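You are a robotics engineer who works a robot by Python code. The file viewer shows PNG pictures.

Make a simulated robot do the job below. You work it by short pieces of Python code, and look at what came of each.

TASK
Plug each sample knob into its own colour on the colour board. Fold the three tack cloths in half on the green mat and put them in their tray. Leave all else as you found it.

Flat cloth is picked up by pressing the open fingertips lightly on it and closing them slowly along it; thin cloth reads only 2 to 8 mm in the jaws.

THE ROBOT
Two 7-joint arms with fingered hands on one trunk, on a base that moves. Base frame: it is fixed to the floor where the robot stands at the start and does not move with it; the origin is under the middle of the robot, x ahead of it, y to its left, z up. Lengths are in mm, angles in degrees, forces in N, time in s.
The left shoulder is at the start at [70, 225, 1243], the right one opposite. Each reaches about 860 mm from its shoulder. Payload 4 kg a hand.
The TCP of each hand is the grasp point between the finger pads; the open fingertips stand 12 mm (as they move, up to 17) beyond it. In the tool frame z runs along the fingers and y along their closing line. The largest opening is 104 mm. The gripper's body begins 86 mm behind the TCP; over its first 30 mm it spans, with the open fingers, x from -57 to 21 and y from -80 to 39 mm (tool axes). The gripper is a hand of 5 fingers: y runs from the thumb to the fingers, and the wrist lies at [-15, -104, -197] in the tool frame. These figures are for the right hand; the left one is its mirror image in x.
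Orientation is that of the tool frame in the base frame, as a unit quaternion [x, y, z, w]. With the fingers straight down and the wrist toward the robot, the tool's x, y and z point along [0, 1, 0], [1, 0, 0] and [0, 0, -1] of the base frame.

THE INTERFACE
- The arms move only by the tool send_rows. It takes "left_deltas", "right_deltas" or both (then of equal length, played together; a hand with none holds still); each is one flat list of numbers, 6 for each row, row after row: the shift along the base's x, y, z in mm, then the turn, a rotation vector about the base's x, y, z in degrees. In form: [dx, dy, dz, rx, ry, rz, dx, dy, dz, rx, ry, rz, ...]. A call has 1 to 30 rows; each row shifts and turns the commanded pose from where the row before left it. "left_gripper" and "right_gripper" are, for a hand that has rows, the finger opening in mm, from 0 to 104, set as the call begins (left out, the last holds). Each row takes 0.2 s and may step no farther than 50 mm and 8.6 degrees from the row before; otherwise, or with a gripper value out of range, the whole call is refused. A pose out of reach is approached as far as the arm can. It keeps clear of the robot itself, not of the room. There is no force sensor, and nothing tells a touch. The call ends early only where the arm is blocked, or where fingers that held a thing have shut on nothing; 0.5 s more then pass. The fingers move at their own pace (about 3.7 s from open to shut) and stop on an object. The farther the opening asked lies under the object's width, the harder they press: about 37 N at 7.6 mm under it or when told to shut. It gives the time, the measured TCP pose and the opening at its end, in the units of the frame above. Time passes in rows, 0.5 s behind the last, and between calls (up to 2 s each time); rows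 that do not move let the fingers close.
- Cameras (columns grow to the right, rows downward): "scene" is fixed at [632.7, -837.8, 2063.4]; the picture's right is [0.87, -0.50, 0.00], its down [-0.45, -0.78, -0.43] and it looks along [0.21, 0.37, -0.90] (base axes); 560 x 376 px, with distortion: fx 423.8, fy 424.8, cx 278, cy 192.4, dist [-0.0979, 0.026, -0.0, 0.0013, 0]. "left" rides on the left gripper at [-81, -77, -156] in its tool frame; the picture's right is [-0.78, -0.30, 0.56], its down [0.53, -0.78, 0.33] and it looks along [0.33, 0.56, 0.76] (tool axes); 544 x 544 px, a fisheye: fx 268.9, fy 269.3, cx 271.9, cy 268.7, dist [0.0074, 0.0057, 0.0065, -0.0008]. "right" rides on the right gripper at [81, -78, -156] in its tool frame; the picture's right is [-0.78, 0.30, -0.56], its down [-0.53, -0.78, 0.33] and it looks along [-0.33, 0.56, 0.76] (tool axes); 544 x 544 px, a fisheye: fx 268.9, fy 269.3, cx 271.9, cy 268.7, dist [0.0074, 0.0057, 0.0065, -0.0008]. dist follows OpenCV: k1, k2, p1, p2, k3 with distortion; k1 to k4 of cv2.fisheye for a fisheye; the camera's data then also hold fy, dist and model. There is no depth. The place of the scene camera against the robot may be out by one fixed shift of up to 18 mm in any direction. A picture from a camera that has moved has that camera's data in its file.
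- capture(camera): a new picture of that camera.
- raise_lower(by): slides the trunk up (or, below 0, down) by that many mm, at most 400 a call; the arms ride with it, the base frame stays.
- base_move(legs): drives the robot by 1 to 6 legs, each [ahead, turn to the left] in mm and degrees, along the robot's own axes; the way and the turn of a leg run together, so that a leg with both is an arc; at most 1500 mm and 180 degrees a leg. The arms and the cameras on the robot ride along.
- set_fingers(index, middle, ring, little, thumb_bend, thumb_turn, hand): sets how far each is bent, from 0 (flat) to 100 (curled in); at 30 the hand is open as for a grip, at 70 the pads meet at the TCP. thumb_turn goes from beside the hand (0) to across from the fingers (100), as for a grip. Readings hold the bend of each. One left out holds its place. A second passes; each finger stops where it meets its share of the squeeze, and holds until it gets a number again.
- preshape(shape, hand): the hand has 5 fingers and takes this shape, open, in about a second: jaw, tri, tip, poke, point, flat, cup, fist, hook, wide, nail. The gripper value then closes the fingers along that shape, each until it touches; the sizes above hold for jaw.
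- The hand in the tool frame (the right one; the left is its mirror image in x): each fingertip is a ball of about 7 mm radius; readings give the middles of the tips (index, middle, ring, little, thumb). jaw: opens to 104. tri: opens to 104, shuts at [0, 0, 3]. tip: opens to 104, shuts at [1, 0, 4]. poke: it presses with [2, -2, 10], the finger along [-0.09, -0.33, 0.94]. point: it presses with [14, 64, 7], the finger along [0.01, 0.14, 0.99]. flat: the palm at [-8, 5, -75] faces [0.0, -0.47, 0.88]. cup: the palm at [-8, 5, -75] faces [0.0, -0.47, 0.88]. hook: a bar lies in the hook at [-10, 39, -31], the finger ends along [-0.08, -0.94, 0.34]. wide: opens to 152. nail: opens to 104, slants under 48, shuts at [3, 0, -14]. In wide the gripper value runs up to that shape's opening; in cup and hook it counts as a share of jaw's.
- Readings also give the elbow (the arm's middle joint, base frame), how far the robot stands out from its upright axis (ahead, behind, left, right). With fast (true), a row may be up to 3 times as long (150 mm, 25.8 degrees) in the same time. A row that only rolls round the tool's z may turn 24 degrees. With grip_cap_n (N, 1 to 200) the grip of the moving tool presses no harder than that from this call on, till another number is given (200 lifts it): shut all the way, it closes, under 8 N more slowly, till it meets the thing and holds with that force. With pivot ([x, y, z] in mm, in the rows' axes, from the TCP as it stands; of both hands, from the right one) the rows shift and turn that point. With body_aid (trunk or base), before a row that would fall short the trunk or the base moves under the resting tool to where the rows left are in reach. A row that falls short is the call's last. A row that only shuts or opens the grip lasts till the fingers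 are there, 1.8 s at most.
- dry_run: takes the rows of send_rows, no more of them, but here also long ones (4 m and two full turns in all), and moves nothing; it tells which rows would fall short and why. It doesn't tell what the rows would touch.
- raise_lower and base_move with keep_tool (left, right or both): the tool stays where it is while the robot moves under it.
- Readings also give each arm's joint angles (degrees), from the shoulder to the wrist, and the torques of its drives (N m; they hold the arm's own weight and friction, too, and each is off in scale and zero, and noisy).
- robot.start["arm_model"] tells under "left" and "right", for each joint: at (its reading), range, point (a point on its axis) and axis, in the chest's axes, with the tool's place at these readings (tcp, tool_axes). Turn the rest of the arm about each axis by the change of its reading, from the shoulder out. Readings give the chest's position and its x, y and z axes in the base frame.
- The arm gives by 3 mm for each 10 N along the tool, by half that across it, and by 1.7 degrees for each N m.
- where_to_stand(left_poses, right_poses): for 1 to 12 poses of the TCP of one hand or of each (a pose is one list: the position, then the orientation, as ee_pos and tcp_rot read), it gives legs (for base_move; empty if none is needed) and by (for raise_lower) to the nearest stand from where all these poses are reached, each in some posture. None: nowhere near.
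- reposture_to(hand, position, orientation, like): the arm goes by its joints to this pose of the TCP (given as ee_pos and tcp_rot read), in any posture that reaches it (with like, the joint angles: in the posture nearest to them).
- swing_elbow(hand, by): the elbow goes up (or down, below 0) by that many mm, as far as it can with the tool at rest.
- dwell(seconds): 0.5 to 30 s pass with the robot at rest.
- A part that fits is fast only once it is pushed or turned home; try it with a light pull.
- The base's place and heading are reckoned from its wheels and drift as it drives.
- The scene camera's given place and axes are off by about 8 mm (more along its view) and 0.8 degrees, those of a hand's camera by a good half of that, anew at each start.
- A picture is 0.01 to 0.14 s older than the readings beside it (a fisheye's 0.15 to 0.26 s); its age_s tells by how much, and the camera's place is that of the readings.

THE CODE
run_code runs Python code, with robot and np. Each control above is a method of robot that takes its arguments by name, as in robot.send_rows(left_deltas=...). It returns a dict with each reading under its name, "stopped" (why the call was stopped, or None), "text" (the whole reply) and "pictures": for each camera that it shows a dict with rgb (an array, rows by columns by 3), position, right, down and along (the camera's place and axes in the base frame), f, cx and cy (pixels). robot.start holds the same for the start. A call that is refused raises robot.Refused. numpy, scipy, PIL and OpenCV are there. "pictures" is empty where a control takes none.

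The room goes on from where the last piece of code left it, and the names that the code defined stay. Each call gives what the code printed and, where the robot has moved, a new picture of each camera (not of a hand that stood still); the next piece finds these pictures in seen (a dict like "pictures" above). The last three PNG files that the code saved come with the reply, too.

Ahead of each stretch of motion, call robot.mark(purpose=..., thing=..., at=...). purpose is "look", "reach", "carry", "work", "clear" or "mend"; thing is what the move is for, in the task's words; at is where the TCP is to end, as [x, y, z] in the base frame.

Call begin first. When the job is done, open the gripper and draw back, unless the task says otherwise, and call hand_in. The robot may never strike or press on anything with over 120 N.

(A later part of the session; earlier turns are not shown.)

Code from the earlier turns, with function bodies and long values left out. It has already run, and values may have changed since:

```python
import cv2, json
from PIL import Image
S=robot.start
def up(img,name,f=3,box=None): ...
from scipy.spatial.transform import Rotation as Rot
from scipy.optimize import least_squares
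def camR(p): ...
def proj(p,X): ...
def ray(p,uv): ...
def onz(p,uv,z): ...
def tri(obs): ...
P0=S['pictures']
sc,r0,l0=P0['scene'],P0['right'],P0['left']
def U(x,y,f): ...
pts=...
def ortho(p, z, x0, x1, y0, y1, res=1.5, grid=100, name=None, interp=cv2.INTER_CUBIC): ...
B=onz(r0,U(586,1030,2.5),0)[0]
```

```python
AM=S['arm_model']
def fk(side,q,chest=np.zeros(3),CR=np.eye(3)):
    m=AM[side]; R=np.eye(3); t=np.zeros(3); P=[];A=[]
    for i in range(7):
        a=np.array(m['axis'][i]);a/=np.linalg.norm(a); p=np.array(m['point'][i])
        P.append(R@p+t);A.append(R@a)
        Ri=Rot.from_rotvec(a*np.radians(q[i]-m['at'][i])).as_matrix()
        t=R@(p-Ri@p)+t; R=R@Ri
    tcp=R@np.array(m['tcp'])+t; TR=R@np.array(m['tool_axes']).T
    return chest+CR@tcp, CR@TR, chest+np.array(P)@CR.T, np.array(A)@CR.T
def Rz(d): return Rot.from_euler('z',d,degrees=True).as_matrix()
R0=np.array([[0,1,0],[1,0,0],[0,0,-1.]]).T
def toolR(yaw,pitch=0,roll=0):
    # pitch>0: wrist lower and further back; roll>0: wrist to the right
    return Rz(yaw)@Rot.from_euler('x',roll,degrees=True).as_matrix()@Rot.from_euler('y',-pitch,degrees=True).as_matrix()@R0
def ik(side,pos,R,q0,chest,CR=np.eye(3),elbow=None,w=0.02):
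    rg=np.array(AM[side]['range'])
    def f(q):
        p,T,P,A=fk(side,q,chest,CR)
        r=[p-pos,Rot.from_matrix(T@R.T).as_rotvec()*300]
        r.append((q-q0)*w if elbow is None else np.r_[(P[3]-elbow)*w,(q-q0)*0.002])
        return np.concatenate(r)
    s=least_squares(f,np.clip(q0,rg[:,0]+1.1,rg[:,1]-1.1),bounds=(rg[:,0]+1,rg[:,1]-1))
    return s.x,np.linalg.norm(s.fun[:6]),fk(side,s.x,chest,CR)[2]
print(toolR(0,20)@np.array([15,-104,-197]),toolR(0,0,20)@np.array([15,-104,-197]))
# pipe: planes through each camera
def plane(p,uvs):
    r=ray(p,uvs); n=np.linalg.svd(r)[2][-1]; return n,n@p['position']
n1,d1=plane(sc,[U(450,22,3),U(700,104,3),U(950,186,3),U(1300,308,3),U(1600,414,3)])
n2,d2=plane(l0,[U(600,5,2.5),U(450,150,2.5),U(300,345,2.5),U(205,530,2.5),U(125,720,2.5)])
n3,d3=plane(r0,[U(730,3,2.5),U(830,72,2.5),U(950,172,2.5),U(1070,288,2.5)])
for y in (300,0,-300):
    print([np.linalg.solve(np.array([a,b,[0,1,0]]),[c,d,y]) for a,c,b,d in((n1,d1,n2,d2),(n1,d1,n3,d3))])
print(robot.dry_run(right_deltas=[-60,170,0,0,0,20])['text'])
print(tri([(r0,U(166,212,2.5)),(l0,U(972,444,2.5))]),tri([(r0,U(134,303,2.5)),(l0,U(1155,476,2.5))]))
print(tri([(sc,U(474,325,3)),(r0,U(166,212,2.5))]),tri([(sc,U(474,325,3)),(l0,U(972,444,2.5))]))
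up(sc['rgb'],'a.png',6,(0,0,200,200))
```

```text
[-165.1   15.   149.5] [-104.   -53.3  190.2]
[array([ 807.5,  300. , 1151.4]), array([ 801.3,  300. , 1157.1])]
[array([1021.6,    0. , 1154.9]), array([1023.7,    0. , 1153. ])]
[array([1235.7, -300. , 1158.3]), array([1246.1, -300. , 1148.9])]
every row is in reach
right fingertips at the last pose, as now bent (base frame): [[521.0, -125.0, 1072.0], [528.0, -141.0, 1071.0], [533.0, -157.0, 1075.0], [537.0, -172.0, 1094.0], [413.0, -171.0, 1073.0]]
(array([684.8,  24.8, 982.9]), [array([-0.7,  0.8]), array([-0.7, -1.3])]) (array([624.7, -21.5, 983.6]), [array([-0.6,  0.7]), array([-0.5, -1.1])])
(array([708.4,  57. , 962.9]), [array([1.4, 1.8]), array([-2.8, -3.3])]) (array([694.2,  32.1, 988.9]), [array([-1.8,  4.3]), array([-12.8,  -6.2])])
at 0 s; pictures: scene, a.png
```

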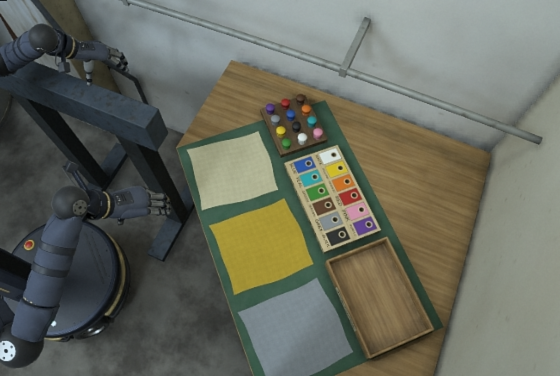

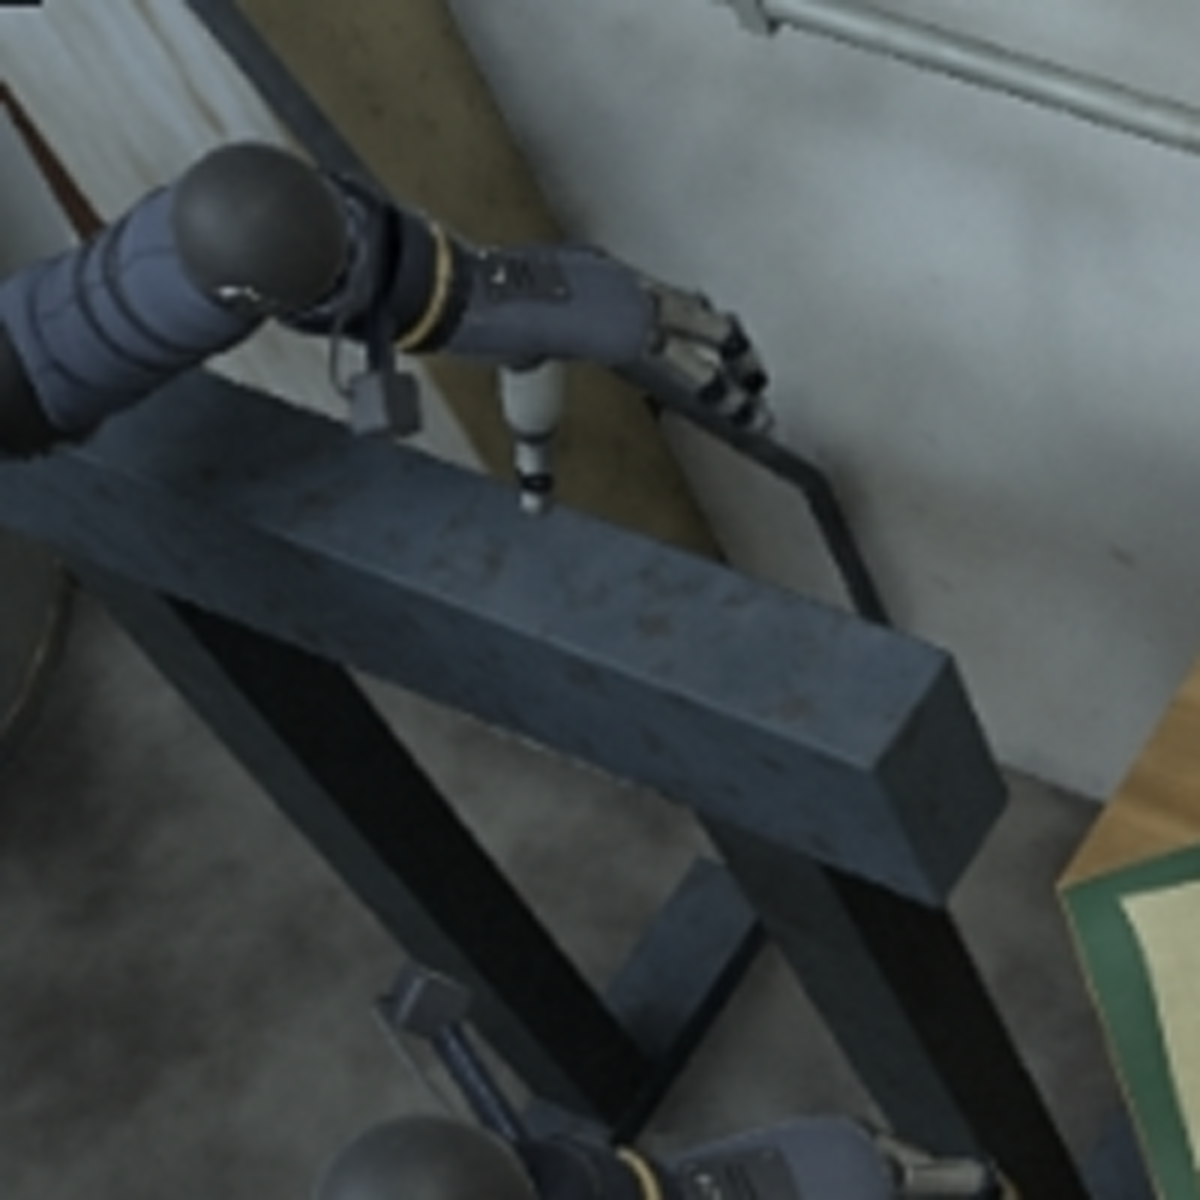

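```python
nW=np.array([.793,.609]); tW=np.array([.609,-.793])
CAB=np.array([510,-862.])
def dcab(P):
    P=np.atleast_2d(P)[:,:2]-CAB
    a=P@nW; b=-(P@tW)   # a>0: on table side, b>0: in front of its door
    return np.where((a>0)&(b>0),np.hypot(a,b),np.maximum(a,b))
def seg(a,b,n=8): return np.linspace(a,b,n)
def armpts(side,tcp,TR,P):
    sx=1 if side=='right' else -1
    pts=[];rad=[]
    for a,b,r in((P[1],P[3],58),(P[3],P[5],48),(P[5],tcp+TR@np.array([-15*sx,10,-70]),45)):
        pts+=list(seg(a,b)); rad+=[r]*8
    for v,r in(([81,-78,-160],28),([0,62,0],12),([-43,60,-19],12),([0,-60,0],12),([-20,55,-50],35)):
        pts.append(tcp+TR@(np.array(v)*[sx,1,1]));rad.append(r)
    return np.array(pts),np.array(rad)
def path(legs,s=(0,0,0)):
    x,y,h=s;out=[]
    for a,t in legs:
        for i in range(30):
            hm=np.radians(h+t/60); x+=a/30*np.cos(hm); y+=a/30*np.sin(hm); h+=t/30; out.append((x,y,h))
    return np.array(out)
foot=np.r_[seg([415,-60],[365,10]),seg([415,-60],[780,225],20)]
ch=np.array([0,0,1243.])
qr=np.array(S['right_joint angles'])
for pos,yaw in(([500,-140,1050],0),([450,-140,1000],0),([520,-150,1020],20),([470,-150,1030],20)):
  for el in([300,-330,1060],[250,-420,1100]):
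    q,e,P=ik('right',np.array(pos,float),toolR(yaw),qr,ch,elbow=np.array(el))
    tcp,TR,P,A=fk('right',q,ch); pts,rad=armpts('right',tcp,TR,P)
    print(pos,yaw,q,round(e,1),P[3])
    for h0 in(-62,-70,-78):
        d=np.degrees(np.arctan2(-435,459)); T=2*(d-h0); L=np.hypot(459,435)*np.radians(T/2)/np.sin(np.radians(T/2))
        pa=path([(0,h0),(L,T),(0,-8-h0-T)])
        c=min((dcab(pts@Rz(h).T+[x,y,0])-rad).min() for x,y,h in pa)
        f=min(np.linalg.norm(foot-[x,y],axis=1).min()-270 for x,y,h in pa)
        print('   ',h0,round(L),round(T),'cab',round(c),'foot',round(f))
```

```text
[500, -140, 1050] 0 [  43.3   25.   -33.1  124.6 -153.4  113.5 -135.1] 0.0 [ 290.3 -354.3 1033.4]
    -62 644 37 cab -55 foot 23
    -70 656 53 cab -38 foot 46
    -78 672 69 cab -33 foot 69
[500, -140, 1050] 0 [  55.4   37.   -48.9  124.6 -140.7  104.3 -120.2] 0.0 [ 301.7 -411.5 1099.1]
    -62 644 37 cab -97 foot 23
    -70 656 53 cab -78 foot 46
    -78 672 69 cab -74 foot 69
[450, -140, 1000] 0 [  36.3   33.   -40.6  133.8 -154.7  108.5 -125.6] 0.1 [ 249.8 -393.8 1023.2]
    -62 644 37 cab -72 foot 23
    -70 656 53 cab -64 foot 46
    -78 672 69 cab -49 foot 69
[450, -140, 1000] 0 [  49.6   42.5  -56.   133.8 -146.   101.1 -112.1] 0.0 [ 270.9 -435.6 1086.7]
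    -62 644 37 cab -105 foot 23
    -70 656 53 cab -88 foot 46
    -78 672 69 cab -88 foot 69
[520, -150, 1020] 20 [  36.6   27.1  -25.4  119.1 -144.2   99.2 -158.7] 0.0 [ 261.7 -367.8 1014.9]
    -62 644 37 cab -62 foot 23
    -70 656 53 cab -45 foot 46
    -78 672 69 cab -41 foot 69
[520, -150, 1020] 20 [  49.2   42.1  -44.7  119.1 -133.3   86.4 -144.3] 0.0 [ 271.7 -435.7 1087.7]
    -62 644 37 cab -106 foot 23
    -70 656 53 cab -88 foot 46
    -78 672 69 cab -89 foot 69
[470, -150, 1030] 20 [  33.1   28.4  -23.6  129.7 -143.2  105.2 -154.5] 0.0 [ 245.8 -375.1 1006.9]
    -62 644 37 cab -57 foot 23
    -70 656 53 cab -50 foot 46
    -78 672 69 cab -36 foot 69
[470, -150, 1030] 20 [  45.7   44.4  -41.4  129.7 -132.9   91.8 -139.6] 0.0 [ 255.5 -446.5 1082.6]
    -62 644 37 cab -116 foot 23
    -70 656 53 cab -105 foot 46
    -78 672 69 cab -87 foot 69
at 0 s; pictures: none, as the robot has not moved
```

```python
from scipy.optimize import minimize
ql=np.array(S['left_joint angles'])
def setup(pos,R,el,side,q0):
    q,e,P=ik(side,np.array(pos,float),R,q0,ch,elbow=np.array(el))
    tcp,TR,P,A=fk(side,q,ch); print(side,pos,q,round(e,1),'elbow',P[3],'wrist',P[5])
    return q,armpts(side,tcp,TR,P)
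qR,(pr,rr)=setup([430,-200,905],toolR(0),[90,-265,915],'right',qr)
for lp in([588,165,1047],[520,200,1047]):
    qL,(pl,rl)=setup(lp,toolR(0),[311,370,1070],'left',ql)
    def legs_of(v): return [(0,v[0]),(v[1],0),(v[2],v[3]),(v[4],0)]
    def ev(v,goal):
        pa=path(legs_of(v))
        c=min(min((dcab(p@Rz(h).T+[x,y,0])-r).min() for x,y,h in pa) for p,r in((pr,rr),(pl,rl)))
        f=min(np.linalg.norm(foot-[x,y],axis=1).min()-270 for x,y,h in pa)
        return c,f,pa[-1]
    for goal in([465,-415,-5],[465,-425,-8]):
        def cost(v):
            c,f,e=ev(v,goal); return -min(c,f+10)+0.05*((e[0]-goal[0])**2+(e[1]-goal[1])**2)+2*(e[2]-goal[2])**2+5*max(0,-v[1])+0.2*abs(v[0])
        s=minimize(cost,[-75,200,300,70,200],method='Nelder-Mead',options=dict(maxfev=400))
        print(goal,s.x,ev(s.x,goal))
```

```text
right [430, -200, 905] [  10.6   41.2  -29.8  133.  -163.    87.9 -133.7] 0.4 elbow [ 133.7 -435.   995.9] wrist [ 325.8 -215.3 1102.4]
left [588, 165, 1047] [ 51.2  28.1 -36.3 106.3  31.4 -99.7  40. ] 0.0 elbow [ 310.9  370.3 1069.7] wrist [ 483.5  179.9 1244.3]
[465, -415, -5] [-53.9 425.7 101.3  49.3 131.4] (np.float64(-38.42214844080587), np.float64(30.069646273324793), array([ 467.4, -402.6,   -4.6]))
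[465, -425, -8] [-73.6 238.2 262.5  66.  212.6] (np.float64(-55.982365220934376), np.float64(77.99610422511608), array([ 466.6, -417.9,   -7.6]))
left [520, 200, 1047] [  40.6   32.9  -26.3  122.    32.4 -106.8   39.1] 0.0 elbow [ 267.1  396.7 1040.8] wrist [ 415.5  214.9 1244.3]
[465, -415, -5] [-53.9 425.7 101.3  49.3 131.4] (np.float64(-38.42214844080587), np.float64(30.069646273324793), array([ 467.4, -402.6,   -4.6]))
[465, -425, -8] [-73.6 238.2 262.5  66.  212.6] (np.float64(-55.982365220934376), np.float64(77.99610422511608), array([ 466.6, -417.9,   -7.6]))
at 0 s; pictures: none, as the robot has not moved
```

```python
def family(side,pos,R,chest,CR=np.eye(3),seeds=None,angs=range(-20,121,20)):
    sx=1 if side=='right' else -1
    sh=chest+CR@np.array(AM[side]['point'][1]); 
    wr=np.array(pos)+R@(np.array(AM[side]['tool_axes'])@(np.array(AM[side]['point'][5])-np.array(AM[side]['tcp'])))
    d=np.linalg.norm(wr-sh);u=(wr-sh)/d; L1,L2=330,310
    a=(L1*L1-L2*L2+d*d)/(2*d); r=np.sqrt(max(L1*L1-a*a,0))
    dn=np.array([0,0,-1.]);dn-=u*(dn@u);dn/=np.linalg.norm(dn); o=np.cross(dn,u); 
    if (o@(CR@np.array([0,-sx,0])))<0:o=-o
    out=[]
    for an in angs:
        el=sh+a*u+r*(dn*np.cos(np.radians(an))+o*np.sin(np.radians(an)))
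        for sd in seeds:
            q,e,P=ik(side,np.array(pos,float),R,np.array(sd,float),chest,CR,elbow=el)
            if e<1 and np.linalg.norm(P[3]-el)<8: out.append((an,q,P[3]))
    return out
seedsR=[[30,30,-30,110,-140,90,-140],[30,30,-30,110,30,-90,40]]
for pos,R in(([430,-200,905],toolR(0)),([450,-220,905],toolR(20)),([450,-160,930],toolR(40)),([480,-200,920],toolR(10,15))):
    print(pos)
    for an,q,el in family('right',pos,R,ch,seeds=seedsR,angs=range(-10,61,10)): print('  ',an,q,el)
```

```text
[430, -200, 905]
   -10 [ -1.7  -8.8   2.3 133.   -5.4 -93.8  -7.7] [  80.  -175.2  916.4]
   0 [ -1.7   0.1  -2.2 133.   -1.3 -94.3   1.7] [  79.8 -224.7  912.6]
   10 [ -1.    9.   -6.9 133.    2.8 -94.2  11.1] [  83.8 -274.   916.4]
   20 [  0.5  17.7 -11.8 133.    6.8 -93.4  20.5] [  91.9 -321.6  927.7]
   30 [  2.9  26.3 -17.2 133.   10.7 -92.   29.8] [ 103.7 -366.1  946.1]
   40 [  6.5  34.7 -23.6 133.   14.2 -90.   39. ] [ 119.  -406.2  971. ]
   50 [  11.7   42.6  -31.4  133.  -162.6   87.4 -132. ] [ 137.1 -440.6 1001.7]
   50 [ 11.7  42.6 -31.5 133.   17.4 -87.4  48. ] [ 137.2 -440.6 1001.7]
   60 [  19.3   49.8  -41.5  133.  -159.8   84.4 -123.1] [ 157.7 -468.3 1037.3]
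   60 [ 19.3  49.7 -41.5 133.   20.2 -84.4  56.9] [ 157.9 -468.2 1037.3]
[450, -220, 905]
   -10 [  5.6  -7.9  13.9 126.7  11.8 -99.2 -30.6] [ 121.2 -184.6  919. ]
   0 [  3.9   0.6   8.8 126.7  17.  -96.9 -21.6] [ 112.  -231.7  915.2]
   10 [  2.9   9.3   3.9 126.7  21.9 -93.9 -12.9] [ 106.4 -279.4  919. ]
   20 [  2.7  17.9  -1.  126.7  26.1 -90.2  -4.6] [ 104.6 -326.2  930.3]
   30 [  3.3  26.6  -6.2 126.7  29.8 -85.8   3.5] [ 106.6 -370.6  948.6]
   40 [   4.9   35.1  -12.   126.7 -147.1   81.1 -168.6] [ 112.3 -411.5  973.5]
   40 [  4.9  35.1 -12.  126.7  32.9 -81.1  11.4] [ 112.4 -411.5  973.5]
   50 [   7.8   43.5  -18.8  126.7 -144.6   75.9 -160.9] [ 121.7 -447.4 1004.1]
   50 [  7.9  43.5 -18.8 126.7  35.4 -75.9  19.2] [ 121.8 -447.4 1004.1]
   60 [  12.9   51.5  -27.5  126.7 -142.9   70.5 -153.1] [ 134.4 -477.4 1039.6]
   60 [ 12.9  51.5 -27.5 126.7  37.1 -70.5  26.9] [ 134.6 -477.3 1039.6]
[450, -160, 930]
   -10 [  10.8   -8.1    7.6  125.    18.3 -108.   -38.3] [ 150.6 -181.1  925.5]
   0 [  10.1    0.5    2.5  125.    24.9 -104.6  -29.5] [ 147.1 -228.6  921.6]
   10 [  10.1    9.1   -2.6  125.    30.8 -100.4  -21.3] [ 146.4 -276.1  925.6]
   20 [ 10.9  17.6  -7.9 125.   36.  -95.4 -13.6] [ 148.7 -322.4  937.2]
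   30 [ 12.6  26.1 -13.6 125.   40.5 -89.7  -6.4] [ 153.9 -365.9  956.1]
   40 [ 15.5  34.3 -20.2 125.   44.2 -83.6   0.3] [ 161.7 -405.3  981.7]
   50 [ 20.   42.2 -28.1 125.   47.3 -77.1   6.7] [ 172.  -439.6 1013.4]
   60 [  26.7   49.4  -37.9  125.1 -130.4   70.3 -167. ] [ 184.4 -467.6 1050. ]
   60 [ 26.7  49.4 -38.  125.1  49.6 -70.3  13. ] [ 184.5 -467.5 1050. ]
[480, -200, 920]
   -10 [ -1.8  -8.9   8.4 129.8   9.4 -77.8 -20.4] [  79.4 -176.9  916.1]
   0 [ -2.7  -0.1   3.5 129.8  10.9 -76.1 -11. ] [  74.2 -225.4  912.5]
   10 [ -2.9   8.6  -1.3 129.8  12.2 -74.2  -1.6] [  73.4 -274.1  916.2]
   20 [ -2.3  17.4  -6.2 129.8  13.2 -72.2   7.8] [  77.1 -321.6  927. ]
   30 [ -0.8  26.1 -11.5 129.8  13.8 -70.   17.3] [  85.  -366.4  944.7]
   40 [  1.7  34.6 -17.5 129.8  14.1 -67.8  27. ] [  97.  -407.3  968.7]
   50 [  5.8  42.8 -24.9 129.8  13.9 -65.5  36.8] [ 112.8 -442.9  998.2]
   60 [ 12.1  50.4 -34.2 129.8  13.3 -63.3  46.8] [ 131.7 -472.1 1032.5]
at 0 s; pictures: none, as the robot has not moved
```

```python
qR,(pr,rr)=setup([440,-200,930],toolR(0),[100,-265,917],'right',np.array([0,12,-8,133,4,-94,14.]))
for s in np.linspace(0,1,9):
    q=qr+(qR-qr)*s; tcp,TR,P,A=fk('right',q,ch); print(round(s,2),tcp,P[3],tcp+TR@[81,-78,-156])
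for lp in([588,165,1047],):
    qL,(pl,rl)=setup(lp,toolR(0),[311,370,1070],'left',ql)
    for goal in([465,-415,-5],[465,-425,-8]):
        def cost(v):
            c,f,e=ev(v,goal); return -min(c,f+10)+0.05*((e[0]-goal[0])**2+(e[1]-goal[1])**2)+2*(e[2]-goal[2])**2+5*max(0,-v[1])+0.2*abs(v[0])
        s=minimize(cost,[-75,150,400,68,150],method='Nelder-Mead',options=dict(maxfev=500))
        print(goal,s.x,ev(s.x,goal))
```

```text
right [440, -200, 930] [  3.9   7.1  -5.9 133.4   2.8 -99.7   9.3] 0.0 elbow [ 111.8 -263.8  917.5] wrist [ 335.7 -215.  1127.3]
0.0 [ 527.9 -320.7 1075.1] [ 198.  -518.6 1161.7] [ 449.9 -239.9 1231.1]
0.12 [ 523.5 -157.  1113.6] [ 214.2 -497.9 1125.1] [ 444.2 -203.9 1282.4]
0.25 [ 497.1  -68.3 1216. ] [ 222.1 -473.1 1086.6] [ 450.1 -225.5 1316.4]
0.38 [ 493.   -81.5 1321. ] [ 221.5 -444.7 1048.1] [ 471.9 -270.8 1294.1]
0.5 [ 525.1 -165.2 1358.7] [ 212.5 -413.  1011.6] [ 488.  -290.2 1217.4]
0.62 [ 568.  -254.3 1298.2] [ 195.8 -378.5  978.8] [ 476.  -261.  1129.5]
0.75 [ 580.2 -293.5 1166.1] [ 172.6 -341.8  951.4] [ 437.2 -201.2 1076.6]
0.88 [ 535.9 -267.2 1024.5] [ 144.  -303.4  930.6] [ 393.1 -146.8 1070.2]
1.0 [ 440. -200.  930.] [ 111.8 -263.8  917.5] [ 362. -119. 1086.]
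left [588, 165, 1047] [ 51.2  28.1 -36.3 106.3  31.4 -99.7  40. ] 0.0 elbow [ 310.9  370.3 1069.7] wrist [ 483.5  179.9 1244.3]
[465, -415, -5] [-83.4   0.4 620.9  78.   57.4] (np.float64(45.35725666102842), np.float64(67.59731113697177), array([ 467.5, -407.2,   -5.4]))
[465, -425, -8] [-78.8 122.8 417.3  70.3 161.1] (np.float64(41.04564101226133), np.float64(73.12590957843383), array([ 466.5, -414.7,   -8.5]))
at 0 s; pictures: none, as the robot has not moved
```

```python
for pos,yaw,el in(([440,-200,930],0,[100,-265,917]),([410,-160,915],15,[100,-250,917]),([420,-150,915],30,[100,-250,917])):
    qR,(pr,rr)=setup(pos,toolR(yaw),el,'right',np.array([0,12,-8,133,4,-94,14.]))
    for v in([-78.8,122.8,417.3,70.3,161.1],[-80,100,450,75,140],[-82,160,360,77,200]):
        pa=path(legs_of(v)); o=[]
        for p,r in((pr,rr),(pl,rl)):
            D=np.array([dcab(p@Rz(h).T+[x,y,0])-r for x,y,h in pa]); i,j=np.unravel_index(D.argmin(),D.shape); o.append((round(D.min()),int(i),int(j)))
        print('   ',v,o,round(ev(v,0)[1]),pa[-1])
```

```text
right [440, -200, 930] [  3.9   7.1  -5.9 133.4   2.8 -99.7   9.3] 0.0 elbow [ 111.8 -263.8  917.5] wrist [ 335.7 -215.  1127.3]
    [-78.8, 122.8, 417.3, 70.3, 161.1] [(41, 79, 28), (126, 65, 28)] 73 [ 466.6 -414.6   -8.5]
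    [-80, 100, 450, 75, 140] [(53, 79, 28), (140, 65, 28)] 58 [ 465.4 -393.5   -5. ]
    [-82, 160, 360, 77, 200] [(44, 80, 28), (90, 65, 28)] 70 [ 463.4 -405.5   -5. ]
right [410, -160, 915] [ -1.7   5.4  -8.1 136.    8.2 -96.4  -1.4] 0.0 elbow [  79.8 -253.3  913.8] wrist [ 313.1 -201.5 1112.3]
    [-78.8, 122.8, 417.3, 70.3, 161.1] [(98, 79, 28), (126, 65, 28)] 73 [ 466.6 -414.6   -8.5]
    [-80, 100, 450, 75, 140] [(111, 78, 28), (140, 65, 28)] 58 [ 465.4 -393.5   -5. ]
    [-82, 160, 360, 77, 200] [(101, 79, 28), (90, 65, 28)] 70 [ 463.4 -405.5   -5. ]
right [420, -150, 915] [  1.8   4.7  -4.6 131.9  19.2 -97.8 -15.3] 0.0 elbow [  99.9 -250.2  914.8] wrist [ 337.1 -215.2 1112.3]
    [-78.8, 122.8, 417.3, 70.3, 161.1] [(109, 78, 26), (126, 65, 28)] 73 [ 466.6 -414.6   -8.5]
    [-80, 100, 450, 75, 140] [(123, 77, 26), (140, 65, 28)] 58 [ 465.4 -393.5   -5. ]
    [-82, 160, 360, 77, 200] [(110, 78, 26), (90, 65, 28)] 70 [ 463.4 -405.5   -5. ]
at 0 s; pictures: none, as the robot has not moved
```

```python
def quat(R): return Rot.from_matrix(R).as_quat()
ST={'r':S}
def keep(r):
    if 'left_ee_pos' in r: ST['r']=r
    return r
def brief(r=None,sides=('left','right')):
    r=r or ST['r']
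    print('t',r['t'],'stopped',r['stopped'],'base',r['robot x, y, heading'],'chest',r['chest position'])
    for s in sides: print(' ',s,r[s+'_ee_pos'],r[s+'_tcp_rot'],'w',r[s+'_gripper_width'],'el',r[s+'_elbow'],'q',r[s+'_joint angles'])
robot.mark(purpose='reach',thing='sample knobs (right arm tucked in to pass the cabinet)',at=[420,-150,925])
try:
    r=keep(robot.reposture_to(hand='right',position=[420,-150,925],orientation=quat(toolR(30)).tolist(),like=[3,5,-5,132,19,-99,-15]))
    print(r['text'])
except robot.Refused as e: print('refused',e)
```

```text
t: 4.5
left_ee_pos: [588.4, 165.1, 1047.5]
left_tcp_rot: [0.706, 0.708, 0.0, 0.0]
left_gripper_width: 103.7
left_shape: jaw
left_bend: [30.0, 30.0, 30.0, 30.0, 30.0, 97.0]
left_fingertips: [[-6.4, 58.0, 3.5], [11.1, 58.8, 3.3], [28.0, 59.3, -0.3], [43.1, 56.5, -19.0], [0.4, -58.5, 2.0]]
left_joint angles: [51.2, 28.1, -36.2, 106.3, 31.4, -99.9, 40.1]
left_joint torques: [19.27, 1.23, 4.31, 2.08, -0.29, 0.81, -0.48]
left_elbow: [311.0, 370.0, 1070.0]
right_ee_pos: [419.7, -149.4, 924.8]
right_tcp_rot: [0.501, 0.866, 0.0, -0.002]
right_gripper_width: 103.7
right_shape: jaw
right_bend: [30.0, 30.0, 30.0, 30.0, 30.0, 97.0]
right_fingertips: [[6.5, 58.3, 3.7], [-11.1, 59.4, 4.1], [-27.7, 59.2, 0.5], [-43.3, 57.3, -19.3], [0.1, -59.4, 1.7]]
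right_joint angles: [7.5, 26.5, -17.4, 132.9, 30.1, -90.1, 7.0]
right_joint torques: [6.93, 3.62, 5.19, 5.4, -0.06, 1.17, -0.24]
right_elbow: [128.0, -367.0, 950.0]
trunk travel left (down, up): [-738.0, 202.0]
robot x, y, heading: [-0.8, -2.4, -0.1]
stands out: [660.0, 270.0, 450.0, 440.0]
chest position: [0.3, 0.1, 1243.0]
chest axes: [[1.0, 0.0, -0.0003], [0.0, 1.0, -0.0001], [0.0003, 0.0001, 1.0]]
at 4 s; pictures: scene, right
```

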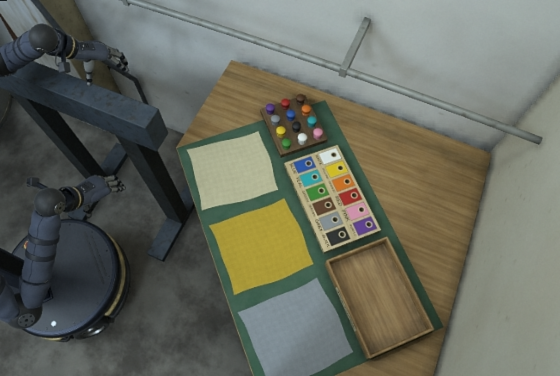

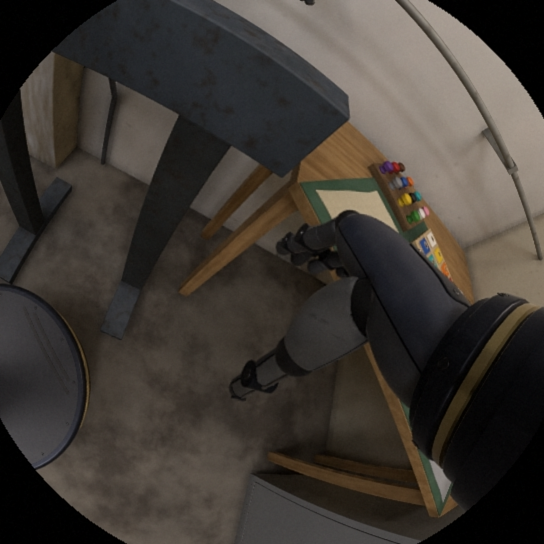

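```python
r1=seen['right']
r=keep(robot.swing_elbow(hand='right',by=-32)); brief(); print(r['stands out']); print(r['text'][-300:])
```

```text
t 5.4 stopped None base [-0.8, -2.4, -0.1] chest [0.2, 0.5, 1243.4]
  left [588.2, 165.5, 1047.2] [0.706, 0.708, -0.001, -0.001] w 103.7 el [311.0, 370.0, 1070.0] q [51.2, 28.1, -36.3, 106.3, 31.3, -99.8, 40.1]
  right [420.1, -149.6, 924.9] [0.5, 0.866, 0.001, -0.002] w 103.7 el [111.0, -288.0, 922.0] q [3.8, 11.5, -8.1, 132.8, 23.3, -97.2, -7.7]
[660.0, 270.0, 450.0, 350.0]
.37, -0.02, 0.91, -0.17]
right_elbow: [111.0, -288.0, 922.0]
trunk travel left (down, up): [-738.0, 202.0]
robot x, y, heading: [-0.8, -2.4, -0.1]
stands out: [660.0, 270.0, 450.0, 350.0]
chest position: [0.2, 0.5, 1243.4]
chest axes: [[1.0, 0.0, -0.0001], [0.0, 1.0, -0.0005], [0.0001, 0.0005, 1.0]]
at 5 s; pictures: scene
```

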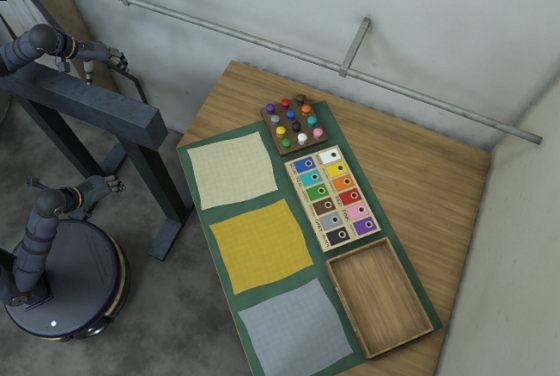

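```python
up(r1['rgb'],'a.png',2.5)
print('cab',onz(r1,[[252.5,474]],0),'foot',onz(r1,[[101,331],[122,338]],25))
qR=np.array(ST['r']['right_joint angles']); tcp,TR,P,A=fk('right',qR,ch); pr,rr=armpts('right',tcp,TR,P); rr[:16]=68
for v in([-78.8,122.8,417.3,70.3,161.1],[-80,120,420,74,160],[-80,130,400,75,180]):
    pa=path(legs_of(v)); o=[]
    for p,r in((pr,rr),(pl,rl)):
        D=np.array([dcab(p@Rz(h).T+[x,y,0])-r for x,y,h in pa]); i,j=np.unravel_index(D.argmin(),D.shape); o.append((round(D.min()),int(i),int(j)))
    print('   ',v,o,round(ev(v,0)[1]),pa[-1])
```

```text
cab [[ 505.3 -853.5    0. ]] foot [[353.7   8.4  25. ]
 [411.2 -53.   25. ]]
    [-78.8, 122.8, 417.3, 70.3, 161.1] [(80, 119, 7), (126, 65, 28)] 73 [ 466.6 -414.6   -8.5]
    [-80, 120, 420, 74, 160] [(97, 115, 7), (125, 65, 28)] 65 [ 466.2 -401.9   -6. ]
    [-80, 130, 400, 75, 180] [(106, 113, 7), (120, 65, 28)] 58 [ 476.2 -395.1   -5. ]
at 5 s; pictures: a.png
```

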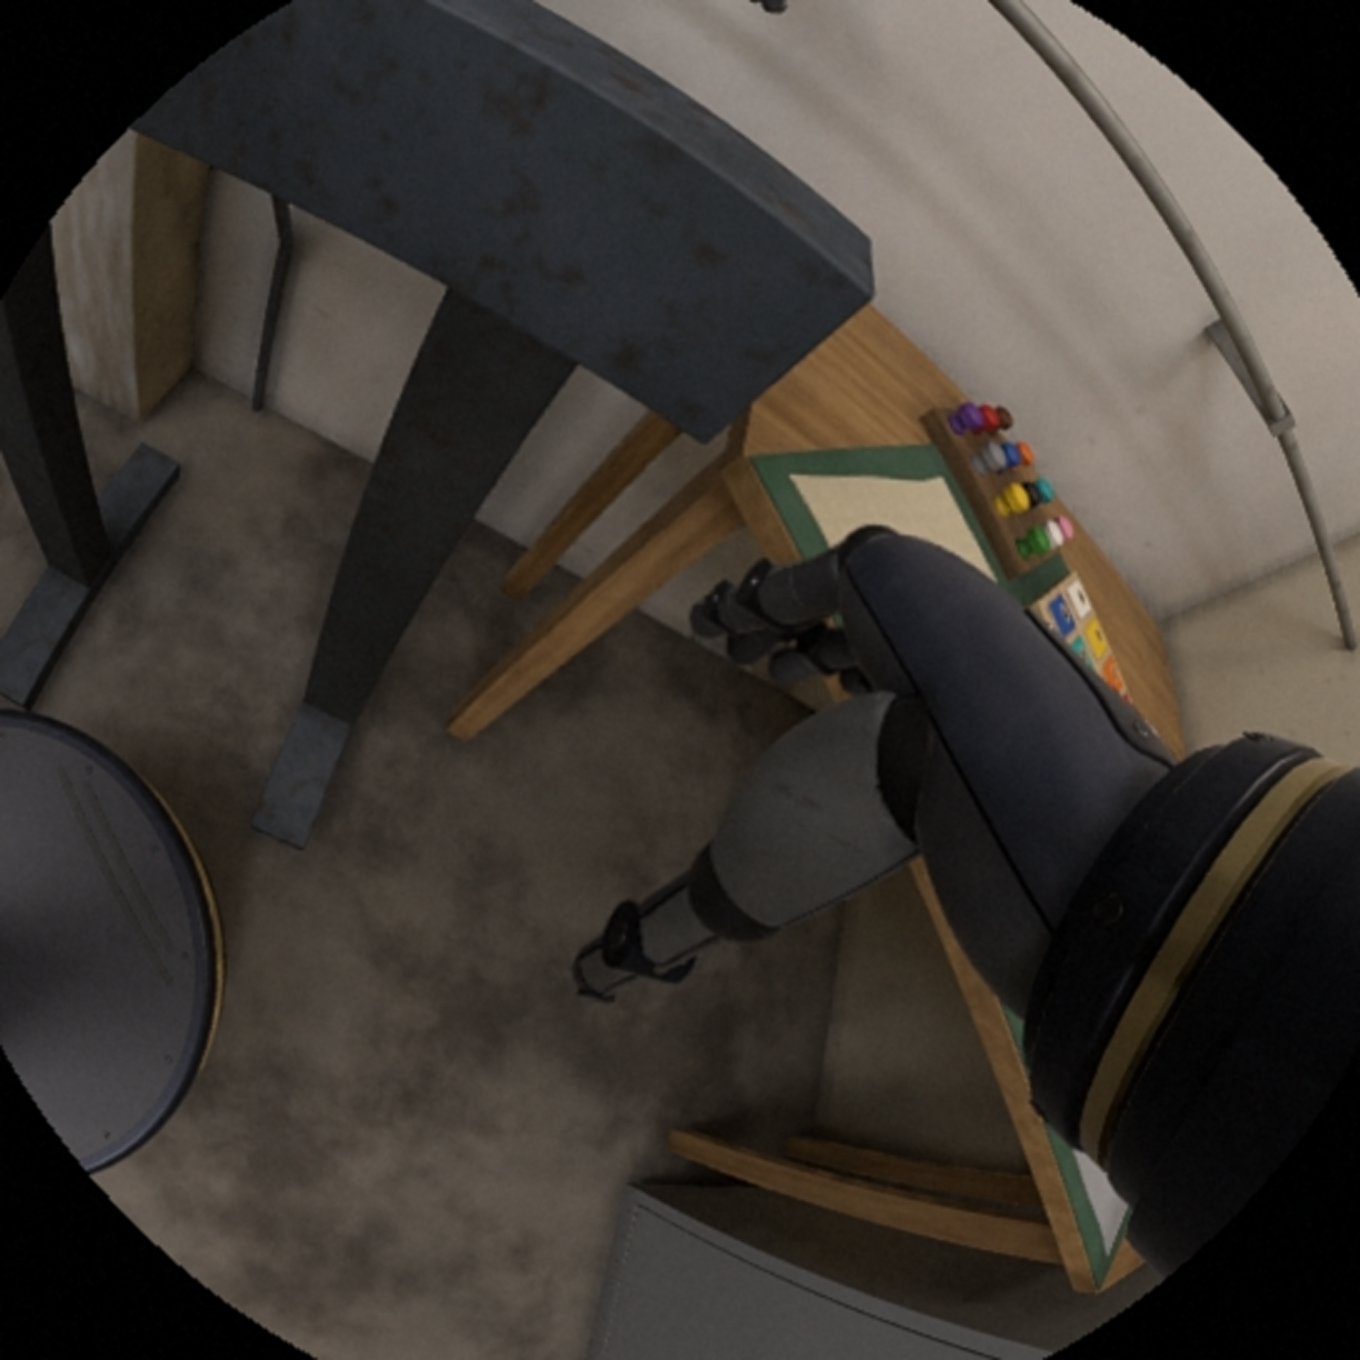

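```python
robot.mark(purpose='reach',thing='sample knobs (drive to the table)',at=[910,-285,1047])
r=keep(robot.base_move(legs=[[0,-80],[120,0],[420,74]])); brief(); print(r['stands out'], r['pictures'].keys())
```

```text
t 13.7 stopped None base [286.4, -388.1, -6.9] chest [288.2, -389.2, 1243.4]
  left [891.4, -293.8, 1047.3] [0.747, 0.665, -0.001, -0.001] w 103.7 el [640.0, -58.0, 1070.0] q [51.1, 28.1, -36.2, 106.3, 31.3, -99.9, 40.0]
  right [687.5, -586.8, 924.5] [0.55, 0.835, 0.0, -0.001] w 103.7 el [364.0, -689.0, 922.0] q [3.8, 11.7, -8.4, 132.8, 23.2, -97.1, -7.5]
[660.0, 270.0, 450.0, 350.0] dict_keys([])
at 14 s; pictures: scene, right, left
```

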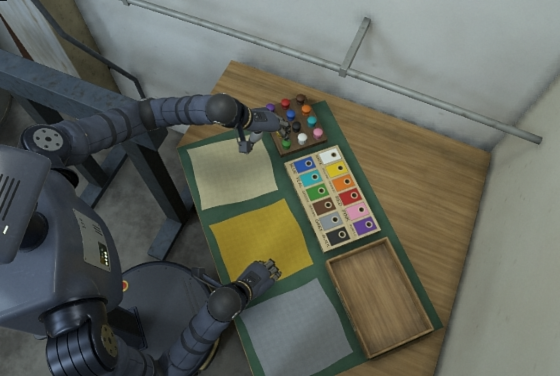

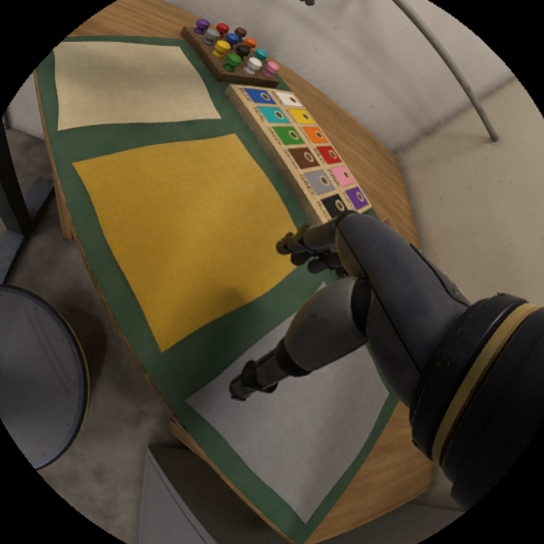

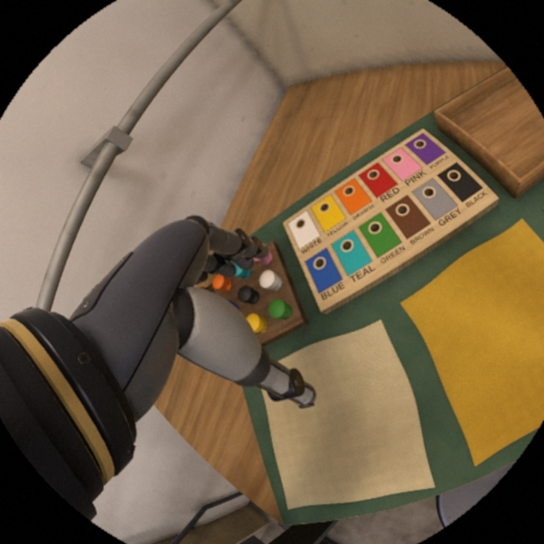

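```python
V1={k:dict(v) for k,v in seen.items()}; ST1=ST['r']
up(V1['scene']['rgb'],'a.png',3)
ortho(V1['right'],818,400,1300,-1000,100,1,name='b.png')
ortho(V1['left'],818,400,1300,-1000,100,1,name='c.png')
print(onz(V1['right'],[[148,444]],0))
```

```text
[[ 494.3 -857.1    0. ]]
at 14 s; pictures: a.png, b.png, c.png
```

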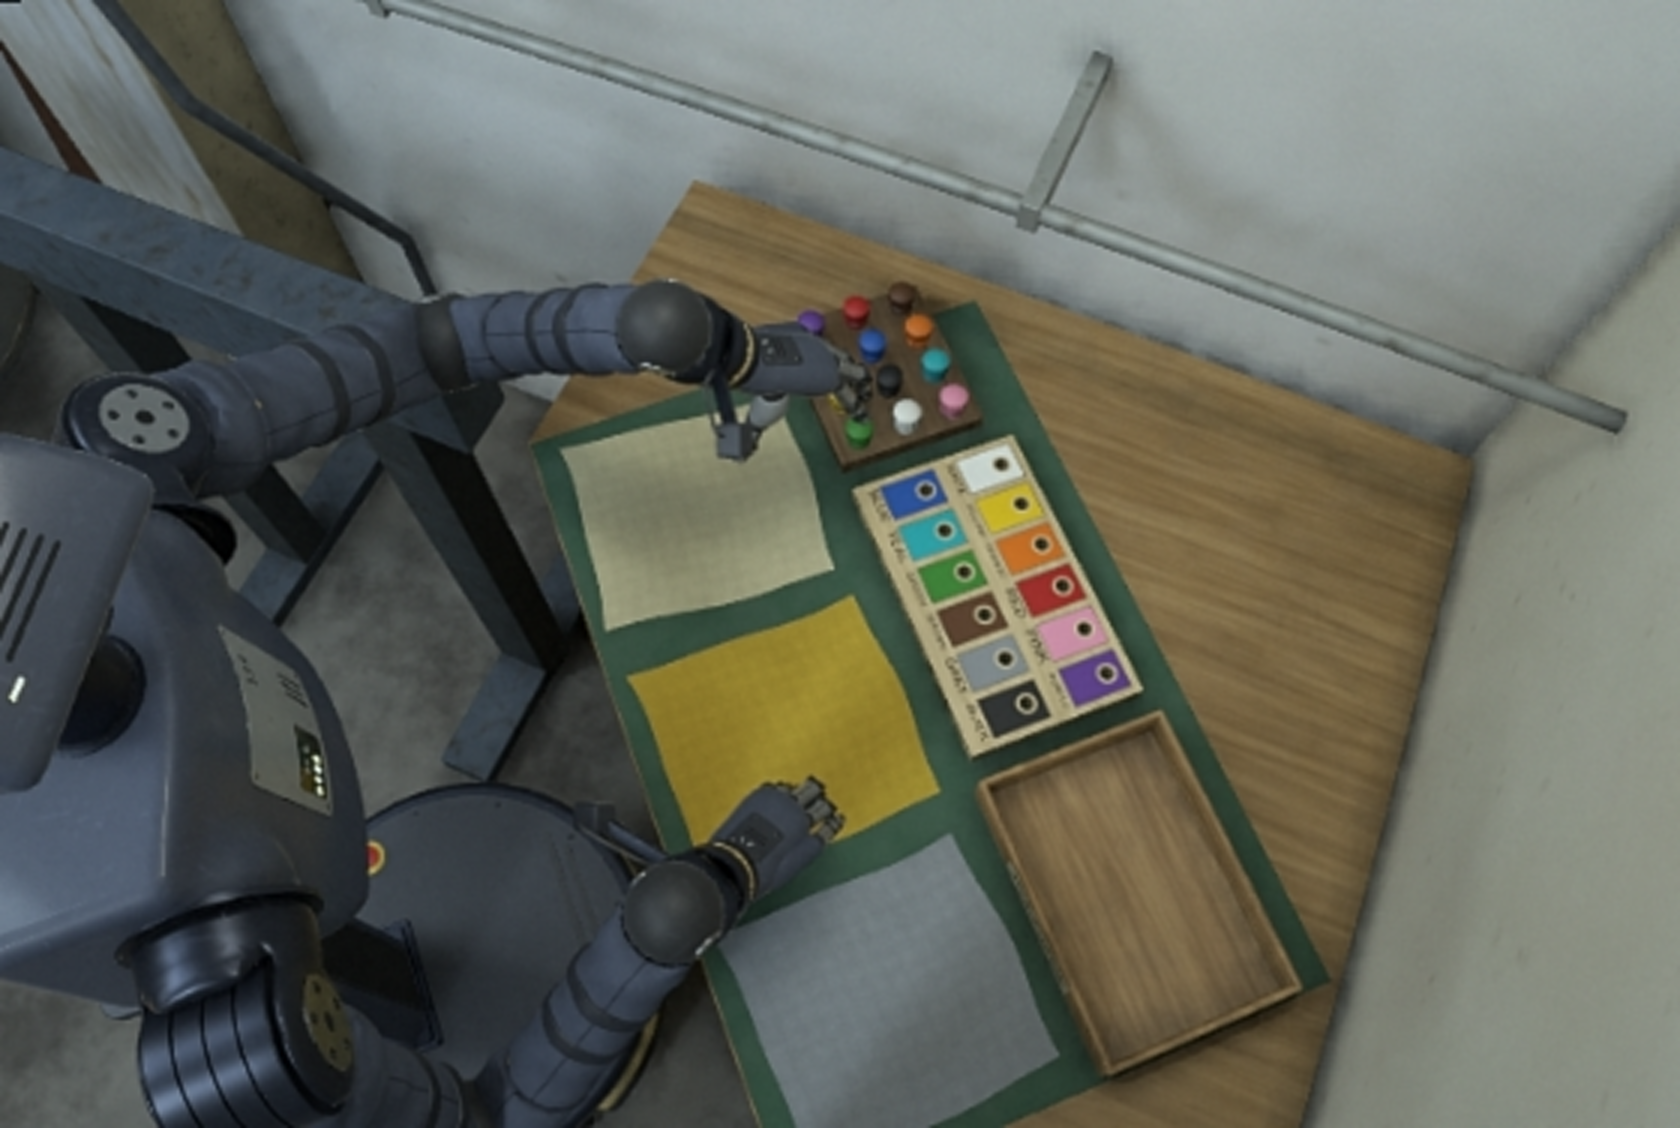

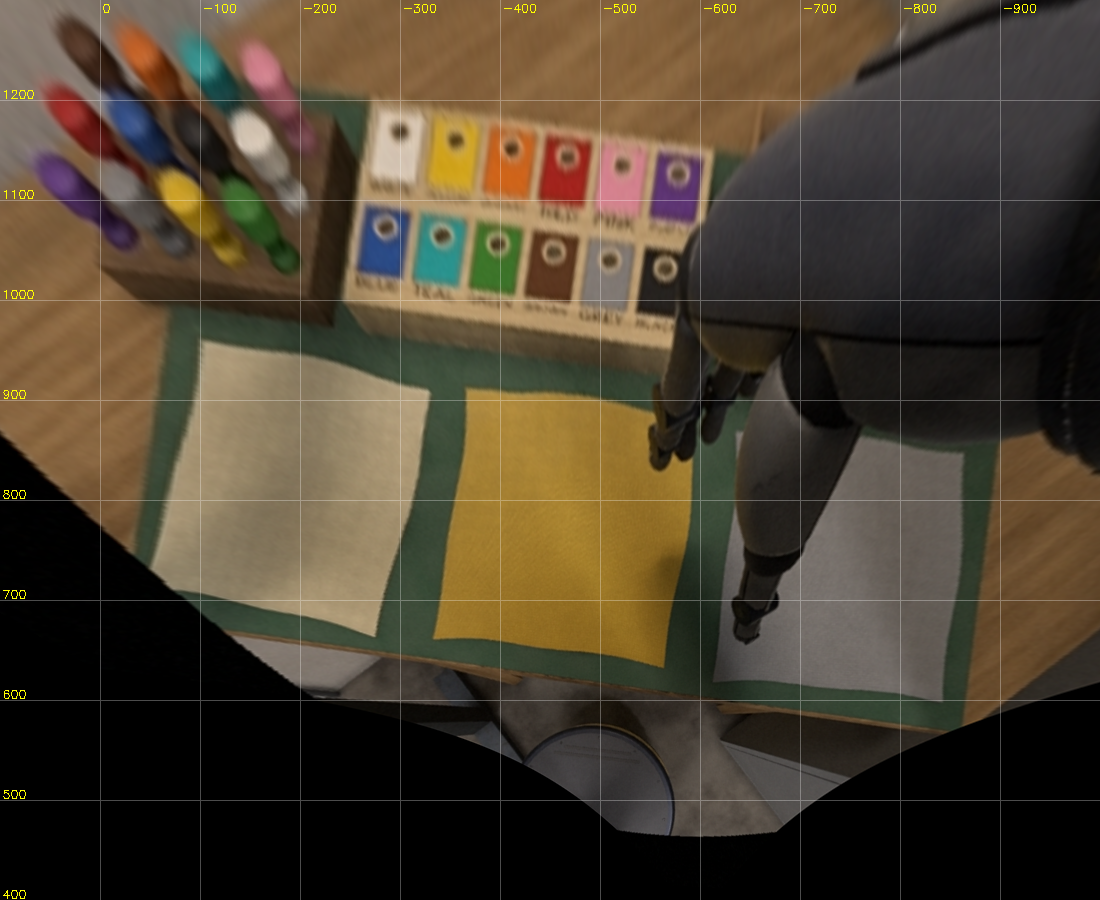

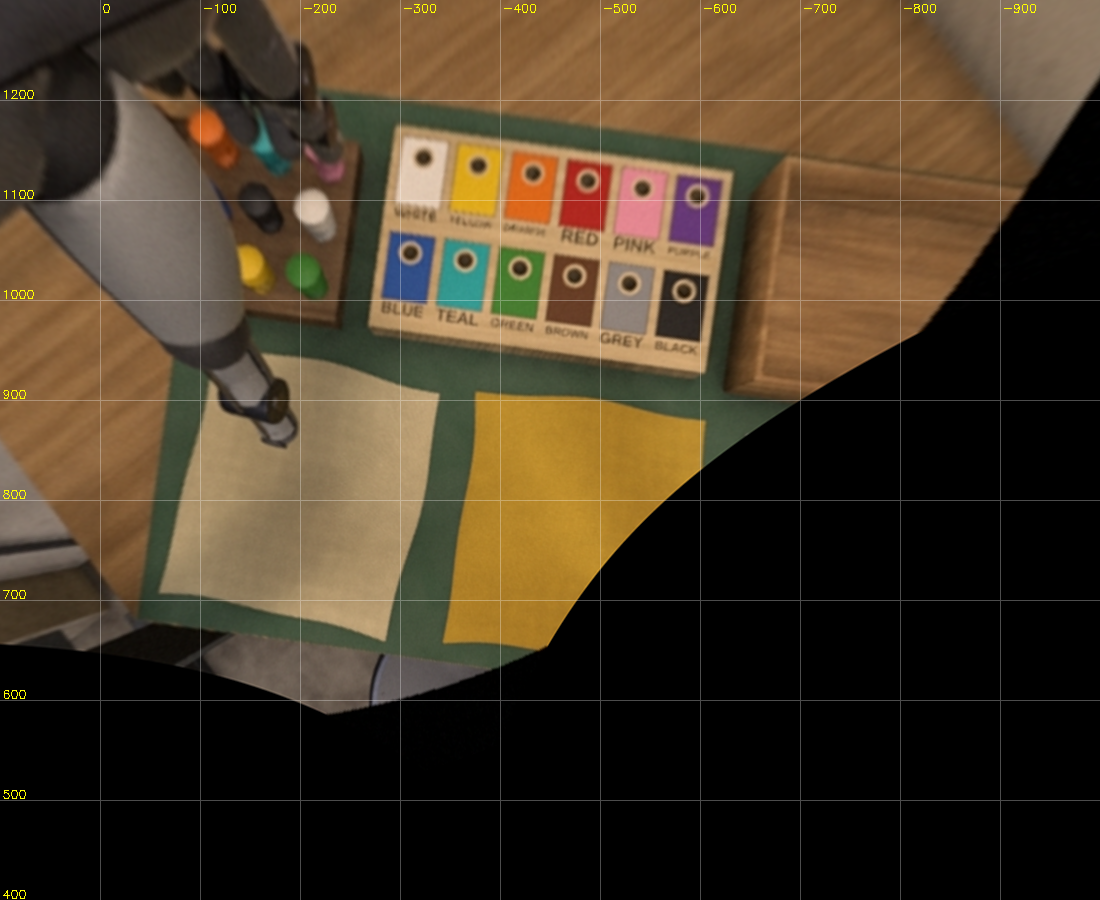

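```python
robot.mark(purpose='reach',thing='sample knobs (drive to the table)',at=[1050,-313,1047])
r=keep(robot.base_move(legs=[[160,0]])); brief()
```

```text
t 15.8 stopped None base [444.7, -407.8, -6.4] chest [445.2, -405.9, 1243.4]
  left [1048.3, -308.7, 1048.1] [0.745, 0.667, 0.0, 0.0] w 103.7 el [797.0, -74.0, 1070.0] q [51.1, 28.1, -36.2, 106.3, 31.3, -99.9, 40.0]
  right [845.4, -602.3, 925.0] [0.549, 0.836, 0.0, -0.001] w 103.7 el [524.0, -706.0, 922.0] q [3.8, 11.7, -8.4, 132.8, 23.2, -97.1, -7.5]
at 16 s; pictures: scene, right, left
```

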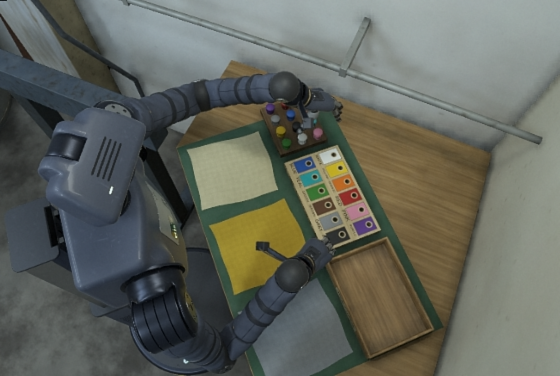

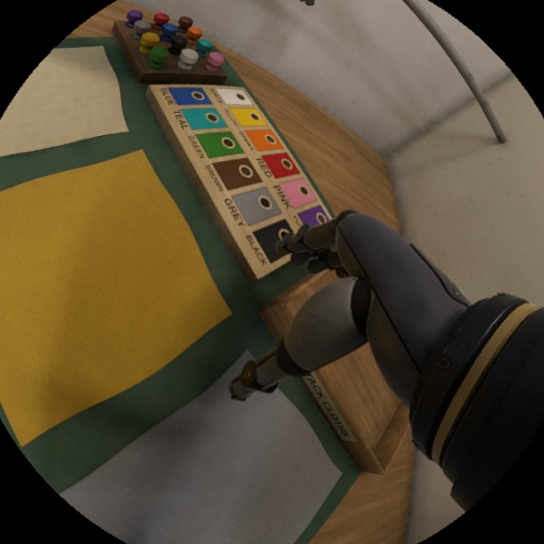

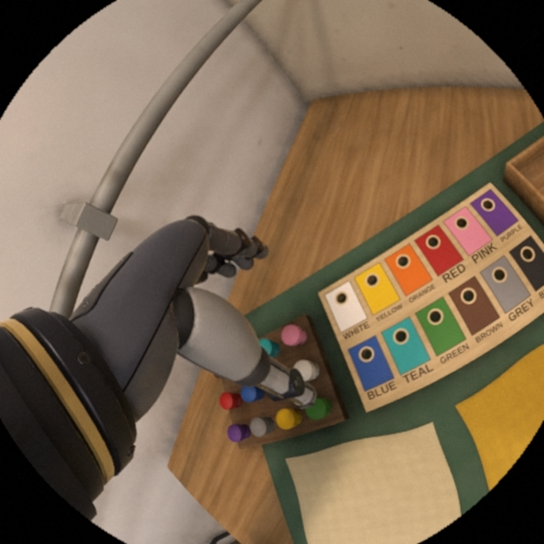

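```python
V2={k:dict(v) for k,v in seen.items()}; ST2=ST['r']
up(V2['left']['rgb'],'a.png',5,(200,170,544,460))
up(V2['right']['rgb'],'b.png',9,(105,0,265,115))
up(V1['right']['rgb'],'c.png',11,(175,10,295,95))
```

```text
at 16 s; pictures: a.png, b.png, c.png
```

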